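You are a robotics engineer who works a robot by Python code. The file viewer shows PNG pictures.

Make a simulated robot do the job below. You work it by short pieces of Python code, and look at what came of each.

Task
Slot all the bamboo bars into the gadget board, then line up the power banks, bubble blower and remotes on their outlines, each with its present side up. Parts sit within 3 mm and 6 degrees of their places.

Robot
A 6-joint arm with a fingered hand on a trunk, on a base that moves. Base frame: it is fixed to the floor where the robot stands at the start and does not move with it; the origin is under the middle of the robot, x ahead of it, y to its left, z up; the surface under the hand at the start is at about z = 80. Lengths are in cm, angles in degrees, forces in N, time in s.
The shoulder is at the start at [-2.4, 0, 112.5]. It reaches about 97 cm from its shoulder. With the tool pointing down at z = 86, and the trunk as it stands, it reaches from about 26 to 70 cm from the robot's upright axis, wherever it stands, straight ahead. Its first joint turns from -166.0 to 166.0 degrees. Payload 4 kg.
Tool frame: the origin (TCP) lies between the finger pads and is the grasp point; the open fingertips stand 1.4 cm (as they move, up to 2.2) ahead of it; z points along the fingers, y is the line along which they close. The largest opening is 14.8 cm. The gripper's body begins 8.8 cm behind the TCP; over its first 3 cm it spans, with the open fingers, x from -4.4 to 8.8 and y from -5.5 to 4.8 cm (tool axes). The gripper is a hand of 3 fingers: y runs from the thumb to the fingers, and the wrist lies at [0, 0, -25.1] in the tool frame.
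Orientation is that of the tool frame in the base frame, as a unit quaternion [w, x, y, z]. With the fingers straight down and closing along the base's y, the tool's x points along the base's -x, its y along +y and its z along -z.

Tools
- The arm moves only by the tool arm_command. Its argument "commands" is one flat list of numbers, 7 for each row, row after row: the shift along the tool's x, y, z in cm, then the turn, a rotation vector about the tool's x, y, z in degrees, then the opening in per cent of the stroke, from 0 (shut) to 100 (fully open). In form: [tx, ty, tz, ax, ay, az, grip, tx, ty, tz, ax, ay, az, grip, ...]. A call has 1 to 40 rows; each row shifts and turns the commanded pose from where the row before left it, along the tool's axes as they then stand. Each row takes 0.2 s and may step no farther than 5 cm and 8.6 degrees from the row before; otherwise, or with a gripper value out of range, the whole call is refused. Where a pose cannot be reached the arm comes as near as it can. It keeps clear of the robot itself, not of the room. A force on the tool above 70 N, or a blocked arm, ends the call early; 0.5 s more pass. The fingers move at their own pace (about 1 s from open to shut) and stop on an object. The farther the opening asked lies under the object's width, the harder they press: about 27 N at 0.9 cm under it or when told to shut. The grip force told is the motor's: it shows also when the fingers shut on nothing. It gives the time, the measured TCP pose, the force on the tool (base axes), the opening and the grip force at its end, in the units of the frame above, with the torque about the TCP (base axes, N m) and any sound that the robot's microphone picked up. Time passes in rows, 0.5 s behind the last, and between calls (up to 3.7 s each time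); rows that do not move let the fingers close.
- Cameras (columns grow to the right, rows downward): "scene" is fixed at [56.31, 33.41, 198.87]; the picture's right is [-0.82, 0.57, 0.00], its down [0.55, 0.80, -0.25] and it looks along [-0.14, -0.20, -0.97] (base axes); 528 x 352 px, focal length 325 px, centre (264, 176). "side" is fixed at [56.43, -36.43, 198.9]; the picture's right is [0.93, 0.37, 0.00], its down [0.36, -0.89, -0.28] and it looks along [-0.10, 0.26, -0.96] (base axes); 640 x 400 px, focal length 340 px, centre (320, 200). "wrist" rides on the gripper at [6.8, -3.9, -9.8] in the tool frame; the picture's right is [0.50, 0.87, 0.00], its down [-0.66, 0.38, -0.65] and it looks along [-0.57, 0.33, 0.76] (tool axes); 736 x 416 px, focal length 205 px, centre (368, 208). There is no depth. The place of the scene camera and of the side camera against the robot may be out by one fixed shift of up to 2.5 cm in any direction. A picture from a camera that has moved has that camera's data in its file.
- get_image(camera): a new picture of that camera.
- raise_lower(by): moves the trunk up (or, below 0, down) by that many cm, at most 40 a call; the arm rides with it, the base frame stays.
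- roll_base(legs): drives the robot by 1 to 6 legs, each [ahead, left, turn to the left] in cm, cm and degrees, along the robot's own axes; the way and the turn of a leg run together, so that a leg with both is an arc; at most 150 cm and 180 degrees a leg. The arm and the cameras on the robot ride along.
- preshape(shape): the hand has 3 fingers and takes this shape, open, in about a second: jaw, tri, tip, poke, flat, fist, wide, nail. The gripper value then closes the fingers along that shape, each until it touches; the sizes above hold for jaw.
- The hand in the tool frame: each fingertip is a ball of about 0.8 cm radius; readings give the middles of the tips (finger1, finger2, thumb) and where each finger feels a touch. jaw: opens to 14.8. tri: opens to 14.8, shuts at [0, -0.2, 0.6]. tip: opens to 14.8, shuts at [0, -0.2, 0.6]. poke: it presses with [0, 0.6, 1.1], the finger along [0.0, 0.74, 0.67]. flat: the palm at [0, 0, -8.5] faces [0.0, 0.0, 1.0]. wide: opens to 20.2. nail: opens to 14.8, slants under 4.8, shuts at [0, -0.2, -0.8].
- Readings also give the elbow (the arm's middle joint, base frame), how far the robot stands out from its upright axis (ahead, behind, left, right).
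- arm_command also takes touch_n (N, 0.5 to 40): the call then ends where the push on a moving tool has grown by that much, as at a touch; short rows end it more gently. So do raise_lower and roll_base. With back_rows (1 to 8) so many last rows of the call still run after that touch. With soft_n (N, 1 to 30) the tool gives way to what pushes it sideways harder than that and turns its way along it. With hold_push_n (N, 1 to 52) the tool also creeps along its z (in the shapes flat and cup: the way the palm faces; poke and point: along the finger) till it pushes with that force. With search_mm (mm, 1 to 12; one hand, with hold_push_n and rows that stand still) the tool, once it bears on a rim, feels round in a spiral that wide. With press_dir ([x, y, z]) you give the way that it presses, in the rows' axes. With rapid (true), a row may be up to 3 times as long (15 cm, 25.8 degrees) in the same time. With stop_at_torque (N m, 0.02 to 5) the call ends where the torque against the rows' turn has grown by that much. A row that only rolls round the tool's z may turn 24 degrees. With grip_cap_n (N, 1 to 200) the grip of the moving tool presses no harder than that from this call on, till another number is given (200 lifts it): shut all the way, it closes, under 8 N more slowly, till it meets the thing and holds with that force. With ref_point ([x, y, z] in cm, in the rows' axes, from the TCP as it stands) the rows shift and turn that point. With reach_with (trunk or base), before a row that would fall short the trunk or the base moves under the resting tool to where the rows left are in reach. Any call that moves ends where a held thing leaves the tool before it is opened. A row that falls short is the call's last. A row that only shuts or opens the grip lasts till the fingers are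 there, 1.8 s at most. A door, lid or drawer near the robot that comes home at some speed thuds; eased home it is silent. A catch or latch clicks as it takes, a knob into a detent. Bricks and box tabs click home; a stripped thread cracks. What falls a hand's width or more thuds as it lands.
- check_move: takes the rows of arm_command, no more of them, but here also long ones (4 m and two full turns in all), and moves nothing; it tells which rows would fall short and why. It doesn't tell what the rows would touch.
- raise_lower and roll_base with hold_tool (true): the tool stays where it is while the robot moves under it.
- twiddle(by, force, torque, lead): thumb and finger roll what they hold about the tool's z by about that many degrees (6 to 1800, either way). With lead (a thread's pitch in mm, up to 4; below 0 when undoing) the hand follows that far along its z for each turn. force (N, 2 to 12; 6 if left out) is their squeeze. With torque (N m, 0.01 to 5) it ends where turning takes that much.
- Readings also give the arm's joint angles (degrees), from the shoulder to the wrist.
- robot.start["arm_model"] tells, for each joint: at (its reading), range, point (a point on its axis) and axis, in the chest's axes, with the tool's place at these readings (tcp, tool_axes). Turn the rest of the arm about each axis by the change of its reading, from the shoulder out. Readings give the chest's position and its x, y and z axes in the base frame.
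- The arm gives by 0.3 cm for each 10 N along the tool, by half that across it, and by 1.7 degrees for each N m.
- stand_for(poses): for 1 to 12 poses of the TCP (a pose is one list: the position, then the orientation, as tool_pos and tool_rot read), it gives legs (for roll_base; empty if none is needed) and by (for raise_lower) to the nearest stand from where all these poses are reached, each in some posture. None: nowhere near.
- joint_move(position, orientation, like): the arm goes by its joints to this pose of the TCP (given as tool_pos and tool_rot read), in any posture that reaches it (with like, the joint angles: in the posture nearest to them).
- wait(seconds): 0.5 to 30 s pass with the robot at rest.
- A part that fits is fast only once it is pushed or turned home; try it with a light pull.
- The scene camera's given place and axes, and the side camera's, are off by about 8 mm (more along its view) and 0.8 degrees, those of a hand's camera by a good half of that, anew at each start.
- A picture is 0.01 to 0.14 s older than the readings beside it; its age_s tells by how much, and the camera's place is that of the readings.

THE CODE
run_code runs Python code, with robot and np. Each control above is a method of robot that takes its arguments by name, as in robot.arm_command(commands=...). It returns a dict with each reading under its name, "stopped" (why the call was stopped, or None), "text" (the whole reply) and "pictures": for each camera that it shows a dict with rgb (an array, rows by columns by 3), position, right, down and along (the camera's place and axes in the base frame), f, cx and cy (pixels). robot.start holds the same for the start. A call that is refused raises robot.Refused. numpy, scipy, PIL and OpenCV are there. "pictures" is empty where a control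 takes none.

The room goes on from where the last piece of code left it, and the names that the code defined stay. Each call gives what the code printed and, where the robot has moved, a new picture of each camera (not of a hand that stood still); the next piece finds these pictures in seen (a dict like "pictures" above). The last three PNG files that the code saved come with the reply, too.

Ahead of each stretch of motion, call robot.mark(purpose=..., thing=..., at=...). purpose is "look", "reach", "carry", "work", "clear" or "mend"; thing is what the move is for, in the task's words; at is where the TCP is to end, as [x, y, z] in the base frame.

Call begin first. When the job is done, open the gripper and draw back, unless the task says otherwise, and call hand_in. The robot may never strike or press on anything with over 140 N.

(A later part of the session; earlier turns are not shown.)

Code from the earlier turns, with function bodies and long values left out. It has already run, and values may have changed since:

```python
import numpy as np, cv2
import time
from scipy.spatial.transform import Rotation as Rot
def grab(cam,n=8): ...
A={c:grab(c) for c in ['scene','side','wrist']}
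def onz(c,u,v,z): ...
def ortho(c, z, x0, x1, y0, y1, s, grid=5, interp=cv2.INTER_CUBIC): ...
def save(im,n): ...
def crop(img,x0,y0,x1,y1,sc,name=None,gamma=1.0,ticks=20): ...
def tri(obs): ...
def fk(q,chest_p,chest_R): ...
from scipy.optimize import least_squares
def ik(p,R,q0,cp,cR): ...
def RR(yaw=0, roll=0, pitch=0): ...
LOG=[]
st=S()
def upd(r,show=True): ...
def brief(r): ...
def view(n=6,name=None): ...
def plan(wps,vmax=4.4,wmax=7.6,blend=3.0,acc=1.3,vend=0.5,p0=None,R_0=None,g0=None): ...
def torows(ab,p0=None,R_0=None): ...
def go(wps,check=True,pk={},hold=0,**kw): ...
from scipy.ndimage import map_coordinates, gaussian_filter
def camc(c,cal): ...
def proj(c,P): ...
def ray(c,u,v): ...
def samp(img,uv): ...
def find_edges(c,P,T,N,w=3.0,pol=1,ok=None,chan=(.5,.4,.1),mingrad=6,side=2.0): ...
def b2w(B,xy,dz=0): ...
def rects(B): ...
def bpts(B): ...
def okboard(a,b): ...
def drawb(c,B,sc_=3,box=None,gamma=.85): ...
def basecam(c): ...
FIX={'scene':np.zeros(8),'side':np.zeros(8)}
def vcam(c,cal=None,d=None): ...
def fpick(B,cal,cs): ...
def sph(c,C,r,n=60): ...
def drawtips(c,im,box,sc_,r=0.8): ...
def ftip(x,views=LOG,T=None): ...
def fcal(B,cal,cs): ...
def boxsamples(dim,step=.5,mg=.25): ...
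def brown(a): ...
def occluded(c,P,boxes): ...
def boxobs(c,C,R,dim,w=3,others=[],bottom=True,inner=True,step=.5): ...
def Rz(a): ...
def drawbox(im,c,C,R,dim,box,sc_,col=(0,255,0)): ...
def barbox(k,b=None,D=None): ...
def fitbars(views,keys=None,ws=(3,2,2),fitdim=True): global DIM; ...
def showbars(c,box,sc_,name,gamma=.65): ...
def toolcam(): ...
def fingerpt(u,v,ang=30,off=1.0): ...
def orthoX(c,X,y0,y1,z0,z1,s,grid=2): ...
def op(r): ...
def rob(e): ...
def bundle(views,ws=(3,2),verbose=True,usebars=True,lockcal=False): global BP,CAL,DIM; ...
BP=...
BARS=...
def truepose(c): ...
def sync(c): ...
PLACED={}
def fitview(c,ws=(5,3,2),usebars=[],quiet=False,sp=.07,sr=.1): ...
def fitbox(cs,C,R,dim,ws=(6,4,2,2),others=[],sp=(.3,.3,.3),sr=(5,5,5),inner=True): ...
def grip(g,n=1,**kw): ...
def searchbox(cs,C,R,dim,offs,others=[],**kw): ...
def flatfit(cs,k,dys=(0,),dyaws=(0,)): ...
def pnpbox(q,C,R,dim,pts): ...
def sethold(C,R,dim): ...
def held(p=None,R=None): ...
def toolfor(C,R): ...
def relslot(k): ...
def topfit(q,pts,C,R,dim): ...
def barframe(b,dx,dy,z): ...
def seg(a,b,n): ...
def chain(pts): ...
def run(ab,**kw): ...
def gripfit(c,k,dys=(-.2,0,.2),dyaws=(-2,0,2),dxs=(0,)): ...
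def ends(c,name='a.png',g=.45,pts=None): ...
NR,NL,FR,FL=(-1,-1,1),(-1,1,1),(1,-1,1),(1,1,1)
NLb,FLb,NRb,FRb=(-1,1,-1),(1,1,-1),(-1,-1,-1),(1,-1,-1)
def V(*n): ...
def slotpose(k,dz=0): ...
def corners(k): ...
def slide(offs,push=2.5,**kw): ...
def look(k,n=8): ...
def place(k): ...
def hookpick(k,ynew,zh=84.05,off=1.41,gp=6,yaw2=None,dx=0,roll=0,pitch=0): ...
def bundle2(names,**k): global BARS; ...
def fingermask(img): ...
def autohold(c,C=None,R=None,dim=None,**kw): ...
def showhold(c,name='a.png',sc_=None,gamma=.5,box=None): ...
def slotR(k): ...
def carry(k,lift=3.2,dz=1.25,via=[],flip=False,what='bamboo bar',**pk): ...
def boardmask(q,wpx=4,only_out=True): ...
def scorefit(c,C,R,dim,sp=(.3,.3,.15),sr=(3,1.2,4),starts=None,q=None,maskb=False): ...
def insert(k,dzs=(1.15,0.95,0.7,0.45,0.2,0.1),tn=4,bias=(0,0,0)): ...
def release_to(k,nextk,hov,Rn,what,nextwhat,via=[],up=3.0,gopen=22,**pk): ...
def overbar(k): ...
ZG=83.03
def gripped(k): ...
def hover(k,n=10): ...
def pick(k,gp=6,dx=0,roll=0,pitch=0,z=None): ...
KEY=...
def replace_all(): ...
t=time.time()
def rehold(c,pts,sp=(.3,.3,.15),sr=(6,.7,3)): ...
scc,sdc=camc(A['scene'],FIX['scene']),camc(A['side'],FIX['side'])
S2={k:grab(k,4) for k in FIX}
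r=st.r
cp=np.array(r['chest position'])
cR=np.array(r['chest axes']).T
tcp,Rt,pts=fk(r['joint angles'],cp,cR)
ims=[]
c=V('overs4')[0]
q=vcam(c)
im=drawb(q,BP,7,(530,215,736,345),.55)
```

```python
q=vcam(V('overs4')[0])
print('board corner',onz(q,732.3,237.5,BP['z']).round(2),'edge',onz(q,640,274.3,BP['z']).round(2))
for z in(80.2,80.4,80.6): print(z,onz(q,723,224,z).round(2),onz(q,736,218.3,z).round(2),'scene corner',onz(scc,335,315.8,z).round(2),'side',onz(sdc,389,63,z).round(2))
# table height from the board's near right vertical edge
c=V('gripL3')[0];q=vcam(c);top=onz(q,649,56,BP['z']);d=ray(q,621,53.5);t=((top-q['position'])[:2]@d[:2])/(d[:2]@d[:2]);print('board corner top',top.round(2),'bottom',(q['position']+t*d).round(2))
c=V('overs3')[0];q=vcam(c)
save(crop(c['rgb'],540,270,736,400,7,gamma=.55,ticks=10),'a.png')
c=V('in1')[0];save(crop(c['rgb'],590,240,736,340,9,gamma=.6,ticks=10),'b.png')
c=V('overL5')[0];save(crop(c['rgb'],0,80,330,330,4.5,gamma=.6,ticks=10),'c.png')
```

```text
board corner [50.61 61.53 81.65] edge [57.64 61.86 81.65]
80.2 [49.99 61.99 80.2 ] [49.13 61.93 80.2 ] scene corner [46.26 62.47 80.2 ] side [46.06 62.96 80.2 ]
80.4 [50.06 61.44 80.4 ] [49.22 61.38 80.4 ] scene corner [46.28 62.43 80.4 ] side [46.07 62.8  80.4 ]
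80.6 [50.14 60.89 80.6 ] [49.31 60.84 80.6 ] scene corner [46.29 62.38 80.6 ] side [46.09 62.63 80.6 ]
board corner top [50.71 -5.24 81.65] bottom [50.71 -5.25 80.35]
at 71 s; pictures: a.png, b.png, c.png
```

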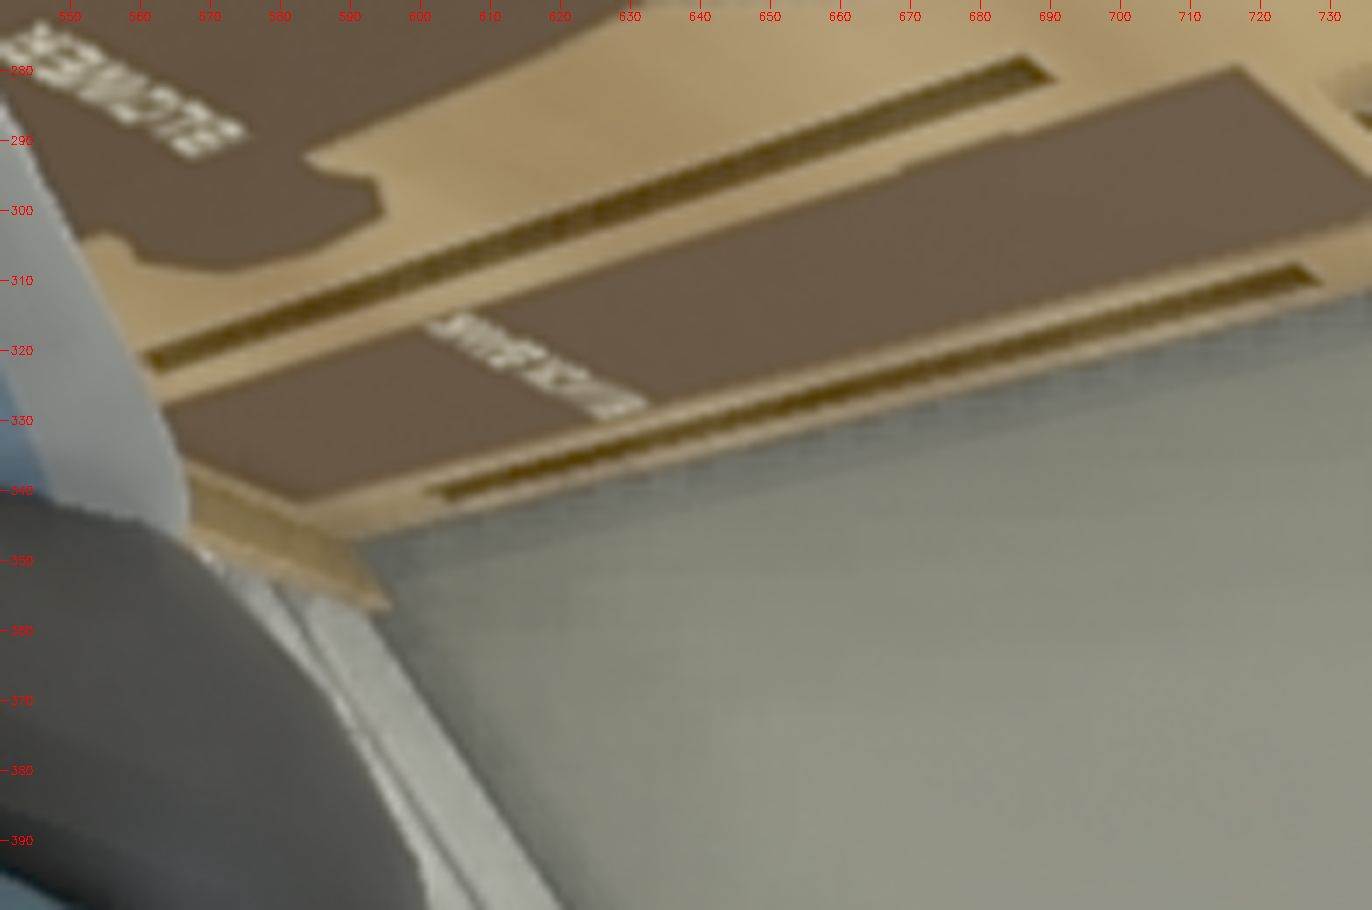

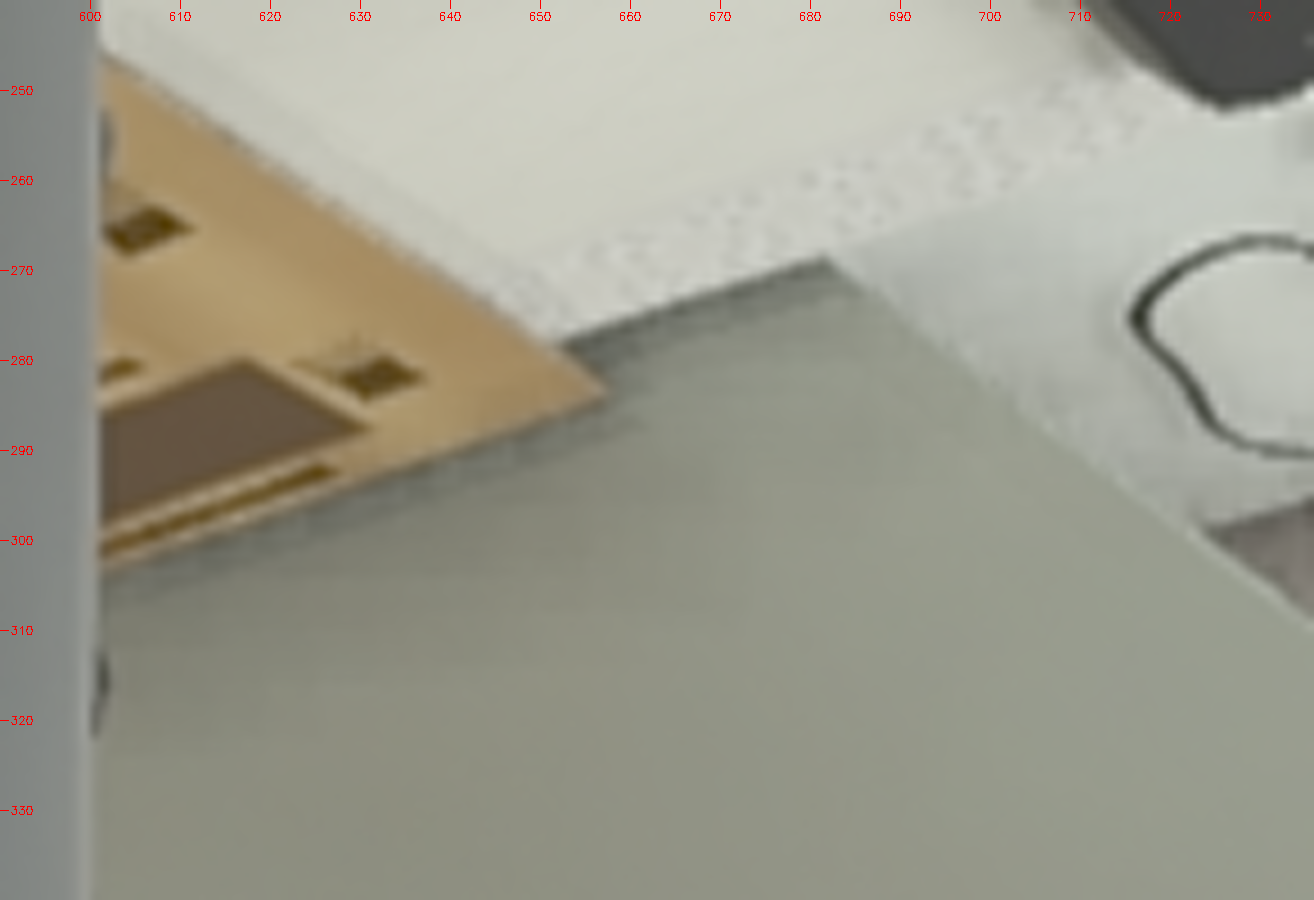

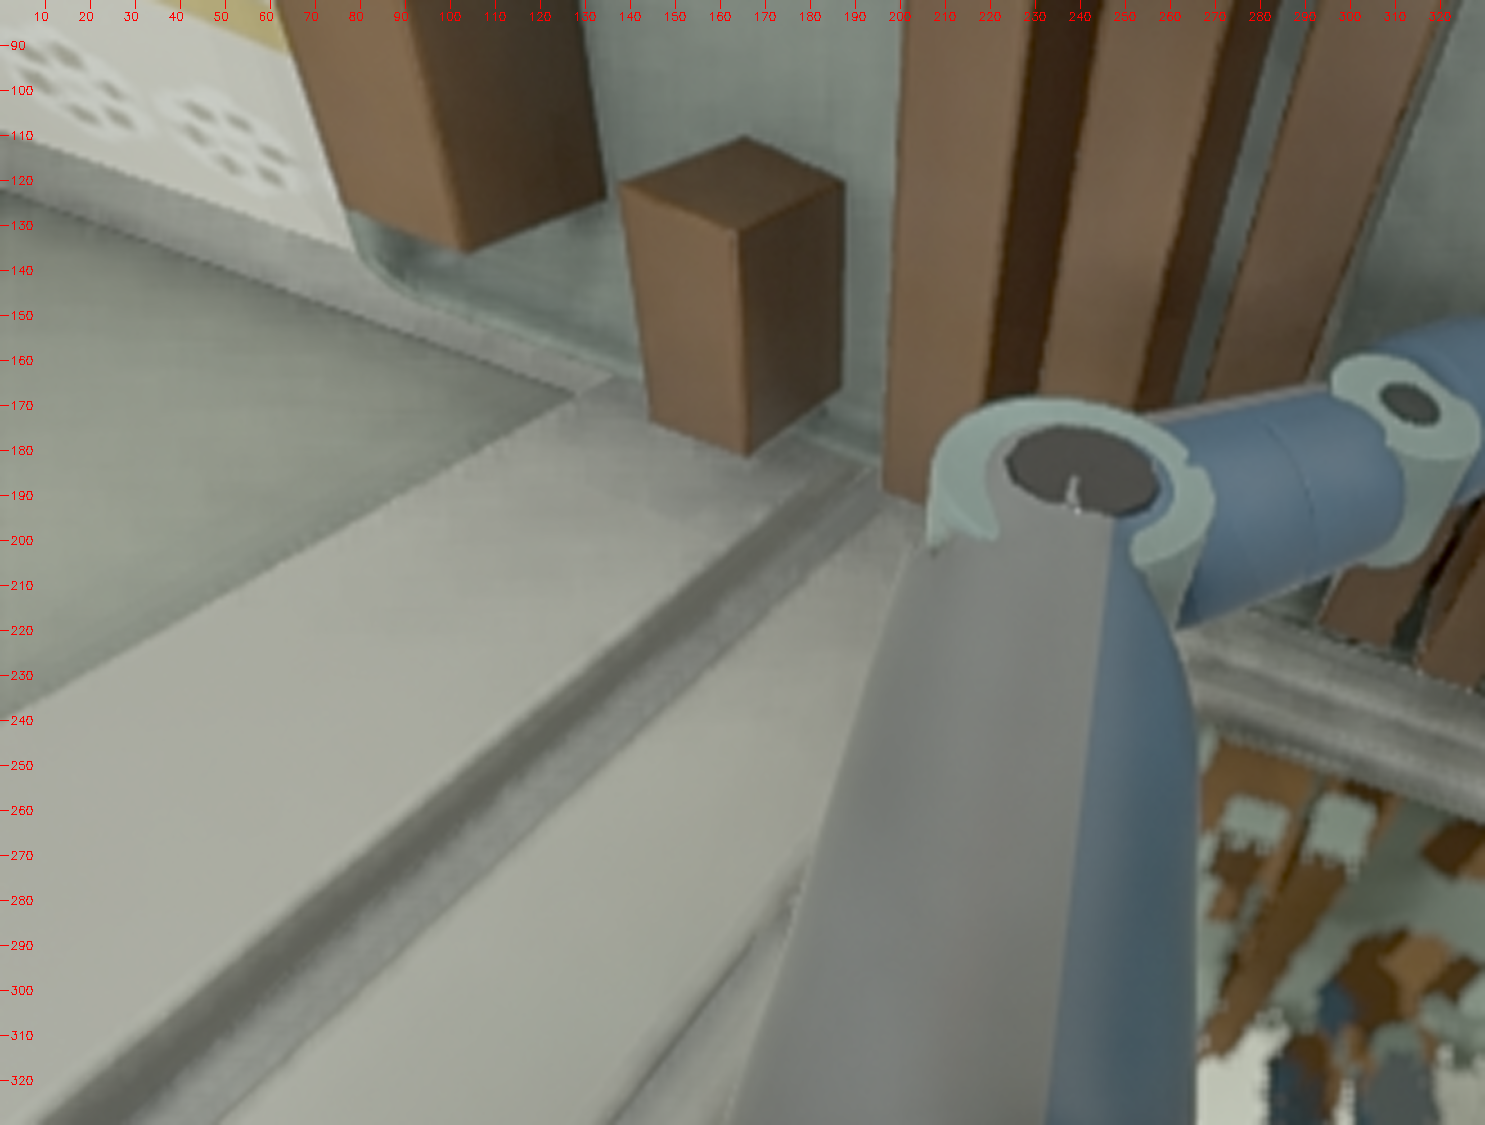

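```python
def planez(cams,x0,x1,y0,y1,zs,s=12):
    out=[]
    for z in zs:
        ims=[ortho(c,z,x0,x1,y0,y1,s,grid=0).astype(float).mean(2) for c in cams]
        ims=[gaussian_filter(i,1)-gaussian_filter(i,8) for i in ims]
        out.append(np.corrcoef(ims[0].ravel(),ims[1].ravel())[0,1])
    return zs[int(np.argmax(out))],round(max(out),2)
zs=np.arange(79.6,81,.02)
print(planez([vcam(LOG[0]),vcam(LOG[1])],31,37,-22,-14,zs))
print(planez([vcam(V('overL1')[0]),vcam(V('overL2')[0])],46,52,-22,-12,zs),planez([vcam(V('in1')[0]),vcam(V('overL1')[0])],46,52,-22,-12,zs))
q1=vcam(V('in1')[0])
print(tri([(q1,682,268.7),(scc,335,315.8),(sdc,389,63)]))
print(tri([(q1,657.5,284),(scc,323.3,321.5),(sdc,399,66.5),(vcam(V('overs4')[0]),732.3,237.5)]))
q=vcam(V('overL5')[0])
print('frame',onz(q,135,163,80.3).round(2),onz(q,127,168,80.3).round(2),onz(q,0,121,80.3).round(2),onz(q,0,109,80.3).round(2),onz(q,190,183.5,80.3).round(2))
save(np.vstack([ortho(c,80.3,42,72,54,66,30,grid=1).transpose(1,0,2) for c in (scc,sdc,q1)]),'a.png')
```

```text
(np.float64(80.13999999999989), np.float64(0.67))
(np.float64(80.99999999999972), np.float64(0.64)) (np.float64(79.6), np.float64(0.0))
(array([46.14, 62.5 , 80.51]), [array([-0.2,  0.6]), array([0.5, 0. ]), array([-0. ,  0.4])])
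(array([50.65, 61.36, 81.81]), [array([ 0.3, -0.2]), array([0.3, 0. ]), array([0.2, 0.4]), array([1.2, 0.9])])
frame [ 70.42 -35.26  80.3 ] [ 71.24 -35.84  80.3 ] [ 71.04 -42.41  80.3 ] [ 70.   -42.05  80.3 ] [ 70.48 -31.7   80.3 ]
at 71 s; pictures: a.png
```

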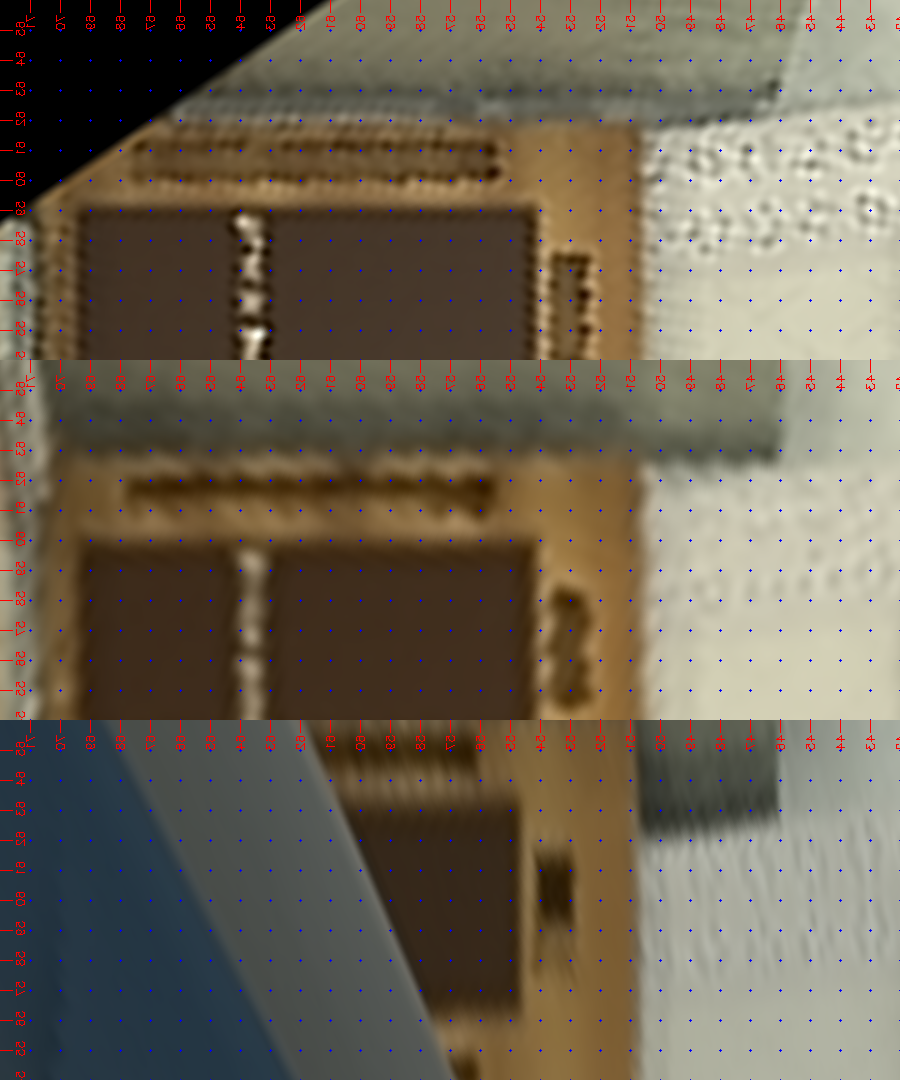

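```python
SHELF=np.array([[72,-34.3],[69.8,-34.4],[67.3,-34.5],[65.1,-34.8],[61,-36.8],[57.8,-39.2],[54.1,-42.3],[50.7,-46.1],[45.3,-54.7],[42.6,-63.1],[42,-75],[72,-75]],np.float32)
def env(P):
    P=np.atleast_2d(P);out={}
    x,y,z=P.T
    out['mirror']=np.where((y<-26.8)|(z<84.6),70.4,71.1)-x
    dw=np.stack([62.8-y,45.5-x],1);out['cabinet']=np.where(dw.max(1)>0,np.linalg.norm(np.clip(dw,0,None),axis=1),dw.max(1))
    d2=np.array([-cv2.pointPolygonTest(SHELF,(float(a),float(b)),True) for a,b in P[:,:2]])
    for nm,z0,z1 in(('shelf',100.1,102.5),('shelf2',117,128)):
        dz=np.maximum(z0-z,z-z1);out[nm]=np.where((d2>0)|(dz>0),np.hypot(np.clip(d2,0,None),np.clip(dz,0,None)),np.maximum(d2,dz))
    return out
def handspheres(r):
    S_=[]
    dip=np.interp(r,[1,2.4,5.9,8.2],[2.6,3.6,6.8,8.1]);pip=np.interp(r,[1,2.4,5.9,8.2],[4.4,5.1,6.9,6.9])
    for a in np.radians([30,150,270]):
        e=np.array([np.cos(a),np.sin(a),0])
        pts=[(r+.12,.7,.95),(dip,-1.3,1.05),(pip,-4.3,1.3),(3.8,-9,1.4)]
        for i in range(3):
            for t in(0,.5):
                q=np.array(pts[i])*(1-t)+np.array(pts[i+1])*t;S_.append(np.r_[e*q[0]+[0,0,q[1]],q[2]])
    for a in np.radians(np.arange(0,360,30)):
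        for z,rr in((-10,3.6),(-12.5,3.4),(-15,2.4),(-17.5,2.6),(-20,2.6)): S_.append([rr*np.cos(a),rr*np.sin(a),z,1.3])
    S_.append([7.3,-4.1,-10.5,1.6]);return np.array(S_)
def clearance(p,R,r=2.45,q0=None,arm=True):
    S_=handspheres(r);P=p+S_[:,:3]@R.T;rad=S_[:,3];lab=['hand']*len(P);q=None;e=0
    if arm:
        cp=np.array(st.r['chest position']);cR=np.array(st.r['chest axes']).T
        q,e=ik(p,R,q0 if q0 is not None else st.r['joint angles'],cp,cR);_,_,pts=fk(q,cp,cR)
        ex=[(pts[5],5.6)]+[(pts[5]+(pts[3]-pts[5])*t,4.8 if t<.7 else 6.3) for t in np.linspace(.1,1,8)]
        P=np.vstack([P,[a for a,_ in ex]]);rad=np.r_[rad,[b for _,b in ex]];lab+=['wrist']+['forearm']*8
    E=env(P);res={k:(round(float((v-rad).min()),1),lab[int((v-rad).argmin())]) for k,v in E.items() if (v-rad).min()<6}
    return res,q,e
def tcpfor(ref,R): return np.array(ref,float)-R@[0,0,.6]
for k,roll,pitch,dy in[('S1',0,10,1.4),('S1',0,12,1.4),('L6',-8,0,1.4),('L6',-10,5,1.4),('L7',0,8,1.4),('L8',0,8,.5),('S2',5,5,1.4),('S3',8,18,1.4),('S3',12,15,1.4),('S4',12,5,1.4),('S5',15,10,1.4),('S5',12,12,1.4)]:
    R=RR(0,roll,pitch);b=BARS[k];res,q,e=clearance(tcpfor([b[0],b[1]+dy,83.3],R),R);print(k,roll,pitch,res,q.round(0),round(e,2))
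```

```text
S1 0 10 {'mirror': (0.6, 'hand')} [  29.   57.    0.   61.   12.   46. -126.] 0.0
S1 0 12 {'mirror': (0.8, 'hand')} [  29.   56.    0.   64.   14.   43. -128.] 0.0
L6 -8 0 {'mirror': (3.5, 'wrist'), 'shelf': (4.5, 'wrist'), 'shelf2': (5.9, 'wrist')} [  33.   64.    0.   47.   12.   67. -128.] 0.0
L6 -10 5 {'mirror': (4.6, 'hand'), 'shelf': (4.5, 'wrist')} [  35.   62.    0.   53.   18.   62. -134.] 0.0
L7 0 8 {'mirror': (4.4, 'hand')} [  34.   57.    0.   62.   12.   48. -130.] 0.0
L8 0 8 {'mirror': (4.0, 'hand'), 'shelf': (3.8, 'hand')} [  35.   61.    0.   55.   11.   52. -131.] 0.0
S2 5 5 {'shelf': (4.7, 'hand')} [  37.   56.    0.   65.    5.   46. -129.] 0.0
S3 8 18 {'mirror': (-0.2, 'hand'), 'shelf': (3.4, 'hand')} [  34.   60.    0.   58.   12.   37. -130.] 0.0
S3 12 15 {'mirror': (-0.6, 'hand'), 'shelf': (3.8, 'hand')} [  32.   60.    0.   57.    2.   37. -121.] 0.0
S4 12 5 {'mirror': (5.5, 'hand'), 'shelf': (3.1, 'hand')} [  36.   59.    0.   60.   -4.   44. -122.] 0.0
S5 15 10 {'mirror': (0.7, 'hand'), 'shelf': (2.5, 'hand')} [  33.   63.    0.   52.   -5.   43. -118.] 0.0
S5 12 12 {'mirror': (0.9, 'hand'), 'shelf': (2.0, 'hand')} [  35.   63.    0.   52.    1.   42. -123.] 0.0
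at 71 s; pictures: none, as the robot has not moved
```

```python
import inspect
s_=grab('side',6);c_=grab('scene',6)
save(cv2.resize(s_['rgb'],None,fx=2,fy=2,interpolation=cv2.INTER_CUBIC).clip(0,255).astype(np.uint8),'a.png')
save(cv2.resize(c_['rgb'],None,fx=2,fy=2,interpolation=cv2.INTER_CUBIC).clip(0,255).astype(np.uint8),'b.png')
```

```text
at 71 s; pictures: a.png, b.png
```

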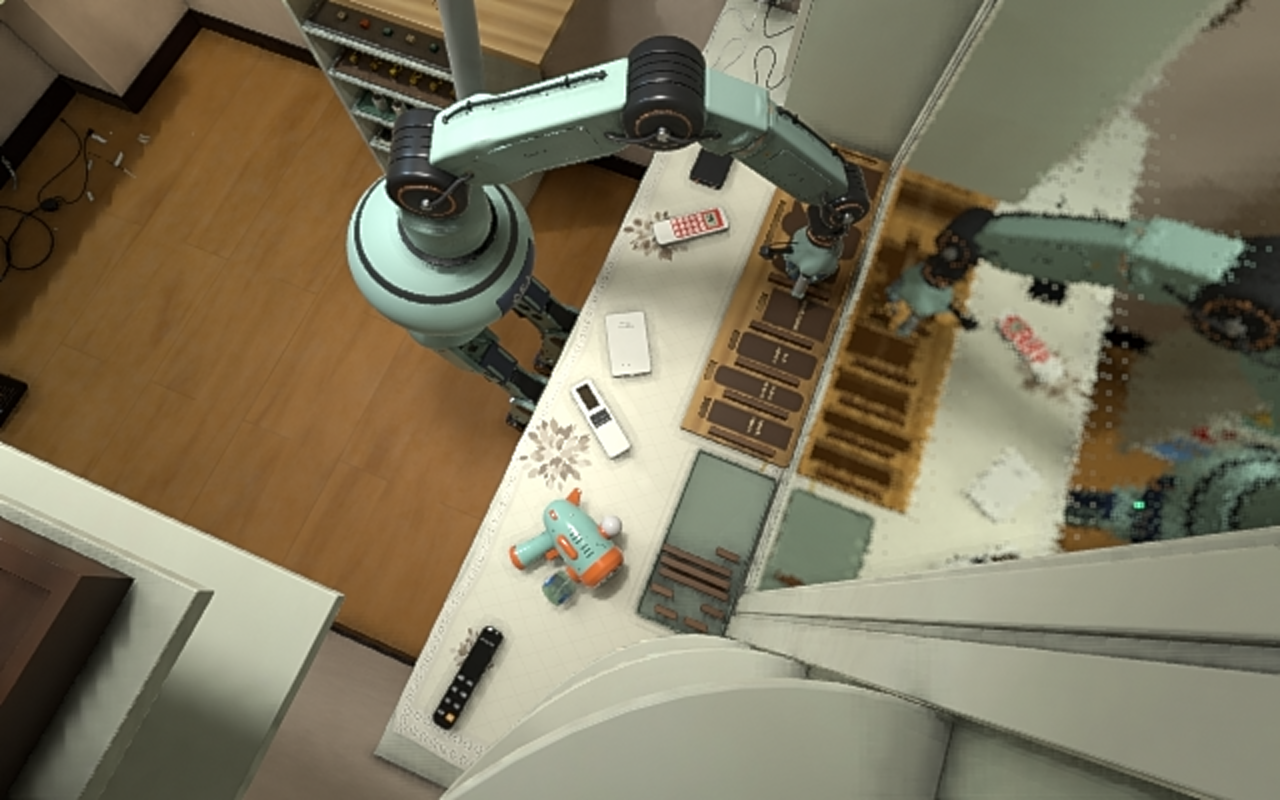

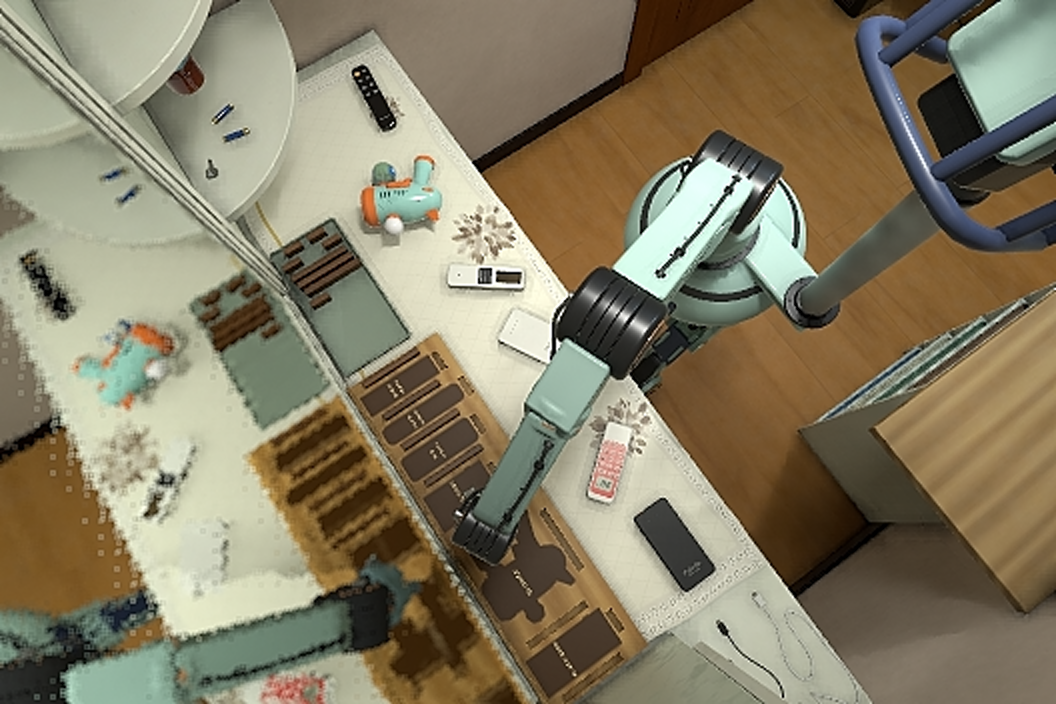

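```python
def pathclear(ab,r=2.45,every=1):
    q=None;worst={}
    for i,(p,R,g) in enumerate(ab[::every]):
        res,q,e=clearance(p,R,max(1.2,0.8+g*0.074),q0=q)
        for k,v in res.items():
            if k not in worst or v[0]<worst[k][0]: worst[k]=(v[0],v[1],i*every)
    return worst
b=BARS['S1'];Rn=RR(b[2],0,12);hov=barframe(b,-.125,1.3,84.9)
ab=plan([(st.p+[0,0,3],None,22),(hov+[0,0,1.7],Rn,22),(hov,Rn,22)],blend=1.8)
print(pathclear(ab),clearance(barframe(b,-.125,.5,ZG),Rn)[0])
print(st.r['text'])
w=pathclear(ab)
if min(v[0] for v in w.values())>0.4:
    r=release_to('s4','S1',hov,Rn,'bamboo bar','short bamboo bar')
    c=overbar('S1')
```

```text
{'mirror': (0.7, 'hand', 14)} {'mirror': (0.7, 'hand')}
time_s: 70.8
tool_pos: [61.44, 28.82, 83.39]
tool_rot: [0.001, -0.002, 0.999, -0.048]
contact_force: [-0.4, 0.2, -0.7]
moment: [0.0, 0.04, 0.02]
finger_gap: 1.49
finger_force: 8.0
shape: jaw
fingertips: [[0.74, 0.76, 0.2], [-0.73, 0.66, 0.32], [-0.04, -1.61, 0.54]]
touch: [[0.46, 0.38, 0.47], [-0.59, 0.35, 0.34], [0.02, -1.16, 0.56]]
joint angles: [-20.0, 50.8, 0.0, 75.4, -10.5, 48.8, -63.2]
elbow: [35.55, 20.61, 128.99]
joints allow a turn about the tool's z of: [230.0, -110.0]
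trunk travel left (down, up): [-27.5, 4.2]
robot x, y, heading: [6.33, 9.77, 0.0]
stands out: [61.2, 27.8, 35.1, 26.0]
chest position: [0.67, 10.11, 112.89]
chest axes: [[0.9912, 0.0, -0.1322], [0.0, 1.0, 0.0], [0.1322, 0.0, 0.9912]]
t 75.4 stop None | p [65.6, -21.67, 84.96] rv [ -0.1 -11.9  -0.8] F [0.5, -0.3, 0.1] M [0.01, -0.01, 0.01] gap 3.21 gf 0.1
    {'fingertips': [[2.08, 1.3, 0.67], [-2.21, 1.18, 0.66], [0.01, -2.38, 0.57]], 'joint angles': [29.2, 55.3, 0.0, 64.1, 13.4, 44.2, -126.7], "joints allow a turn about the tool's z of": [300.0, -40.0], 'robot x, y, heading': [6.33, 9.77, 0.0], 'chest position': [0.68, 10.11, 112.89]}
    rows 19 err [-0.01 -0.08  0.06]
   view n 178 med 0.13 d [-0.1   0.   -0.01  0.12  0.03  0.  ]
   pose [ 65.51 -21.6   84.95] [  0.08 -11.94  -0.77]
   S1 [ 65.71 -22.88  -1.16] (26, 0.10133446085686554)
[[63.63, -20.27, 83.87], [67.82, -20.45, 84.77], [65.59, -23.98, 84.39]]
at 75 s; pictures: scene, wrist, side, a.png
```

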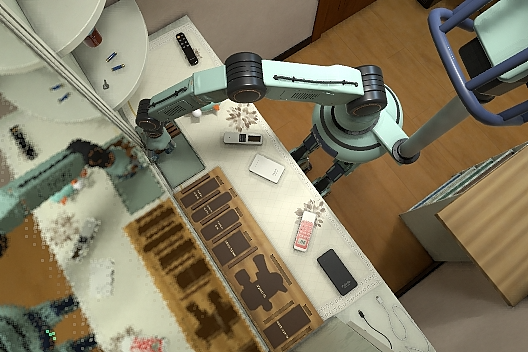

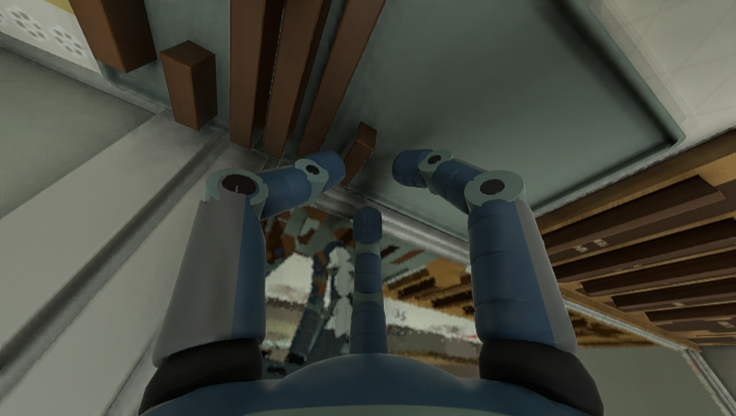

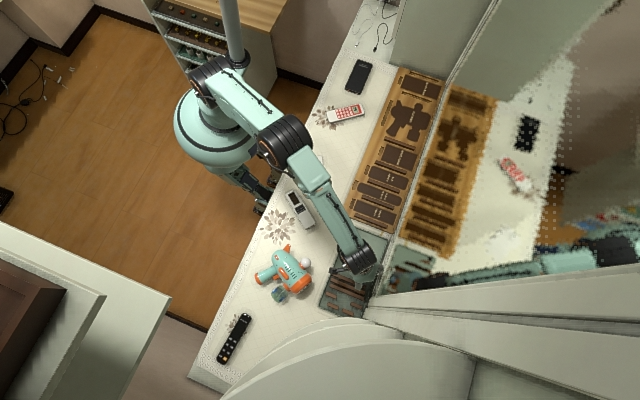

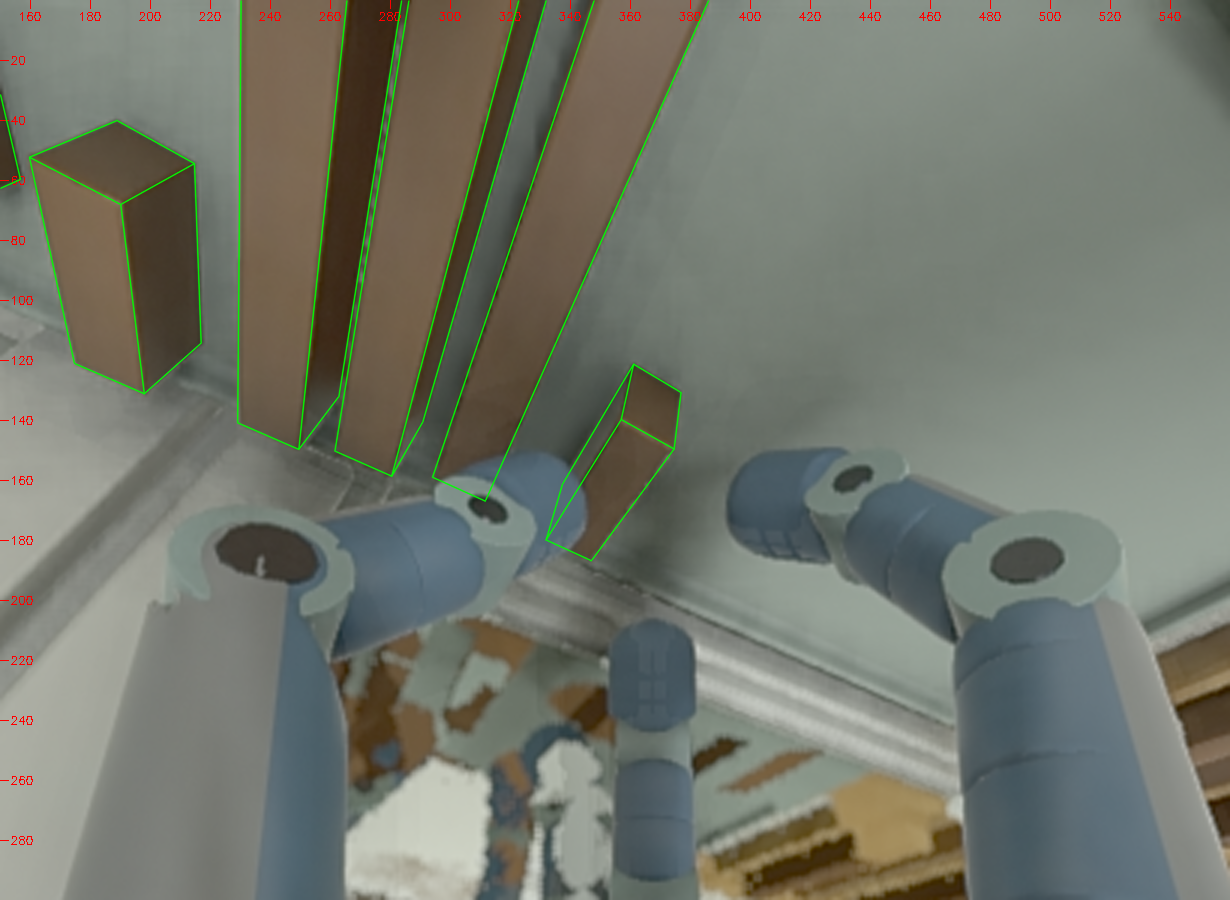

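```python
robot.mark(purpose='reach',thing='short bamboo bar',at=[65.6,-20.6,83.0])
r=hookpick('S1',-21.1,zh=84.0,off=1.3,yaw2=-0.5,dx=-.1,pitch=12)
c=gripped('S1')
```

```text
t 79.2 stop None | p [65.66, -20.46, 83.16] rv [ -0.1 -11.9  -0.8] F [-0.4, -0.1, -1.7] M [0.0, 0.02, -0.02] gap 1.85 gf 7.4
    {'fingertips': [[1.03, 0.83, 0.39], [-0.98, 0.92, 0.45], [0.02, -1.63, 0.47]], 'touch': [[1.04, 0.13, 0.46], [-0.91, 0.09, 0.35], [-0.01, -1.21, 0.52]], 'joint angles': [28.2, 56.4, 0.0, 65.3, 13.6, 41.7, -126.2], "joints allow a turn about the tool's z of": [300.0, -40.0], 'robot x, y, heading': [6.33, 9.77, 0.0], 'chest position': [0.67, 10.11, 112.89]}
    rows 13 err [0.04 0.14 0.13]
   view n 144 med 0.21 d [-0.05 -0.09 -0.1   0.08  0.    0.01]
   pose [ 65.65 -20.54  83.04] [-1.000e-02 -1.195e+01 -7.600e-01]
   scorefit [ 0.37 -0.04 -0.02  2.33  0.02  0.71] score 0.729
   bar [ 66.13 -20.99  81.87] [2.3 0.  0.2] tips in bar [[-1.4, 1.33, 0.52], [0.58, 1.4, 0.87], [-0.43, -1.14, 0.74]]
at 79 s; pictures: scene, wrist, side, a.png
```

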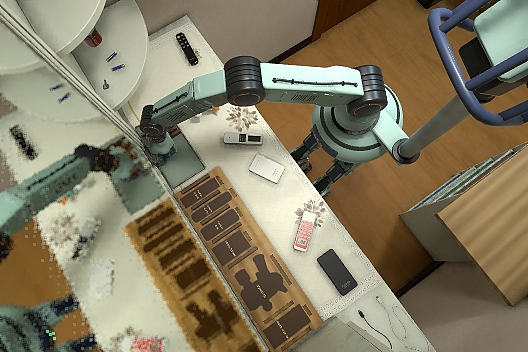

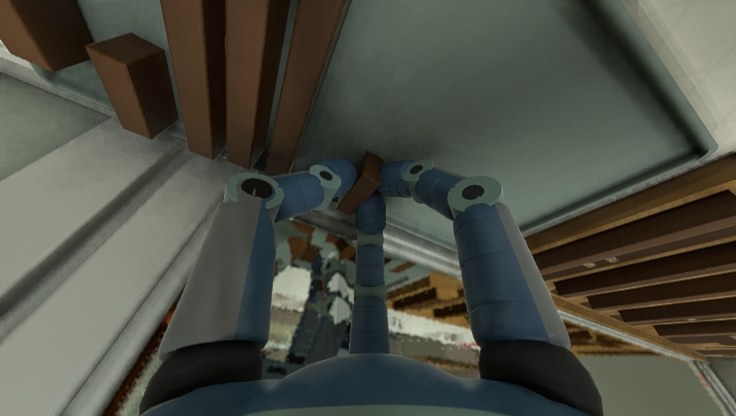

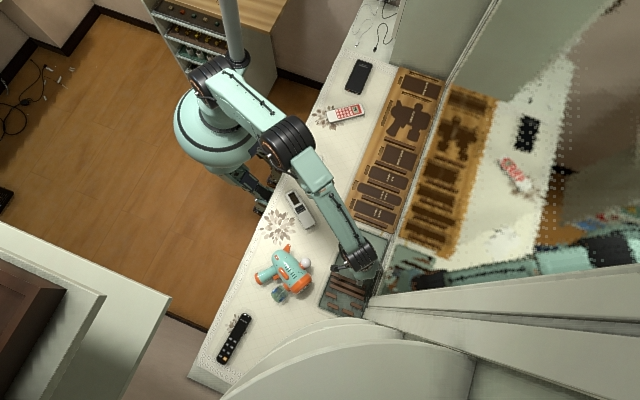

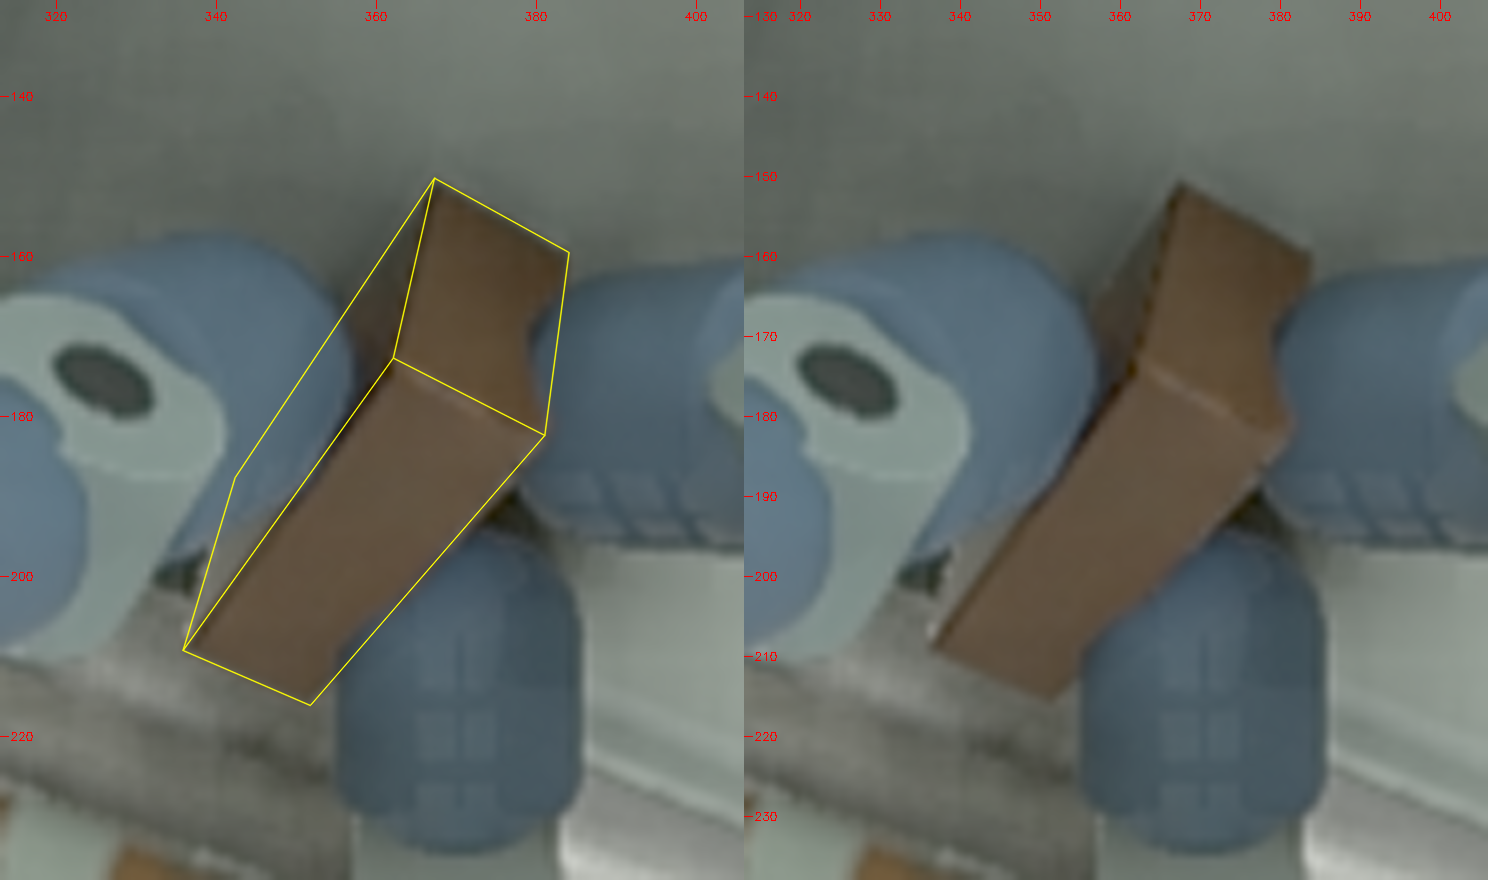

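```python
del BARS['S1']
c=carry('t0',flip=True,what='short bamboo bar')
```

```text
t 83.0 stop None | p [53.97, 0.34, 84.32] rv [-11.1  -7.7 -90.3] F [-0.2, 1.5, 0.5] M [0.01, 0.0, 0.04] gap 1.64 gf 8.3
    {'fingertips': [[0.62, 0.73, 0.28], [-0.71, 0.69, 0.29], [0.06, -1.65, 0.61]], 'touch': [[0.51, 0.2, 0.32], [-0.48, 0.21, 0.34], [0.03, -1.04, 0.48]], 'joint angles': [5.1, 38.4, 0.0, 101.2, -20.0, 35.6, 12.2], "joints allow a turn about the tool's z of": [160.0, -180.0], 'robot x, y, heading': [6.33, 9.77, 0.0], 'chest position': [0.68, 10.11, 112.89]}
    rows 18 err [0.15 0.07 0.06] [ 0.04 -0.15  0.1 ]
   view n 15 med 0.3 d [-0.03 -0.12  0.04 -0.01  0.05  0.01]
   pose [53.87  0.25 84.34] [-11.25  -7.7  -90.2 ]
   bar in slot axes [0.02 0.06 1.33] [ 0.1 -0.1  0.2]
   bottom corners in slot axes (z over board) [[-1.85, -0.53, 0.53], [-1.85, 0.64, 0.53], [1.9, -0.52, 0.53], [1.9, 0.65, 0.54]]
at 83 s; pictures: scene, wrist, side, a.png
```

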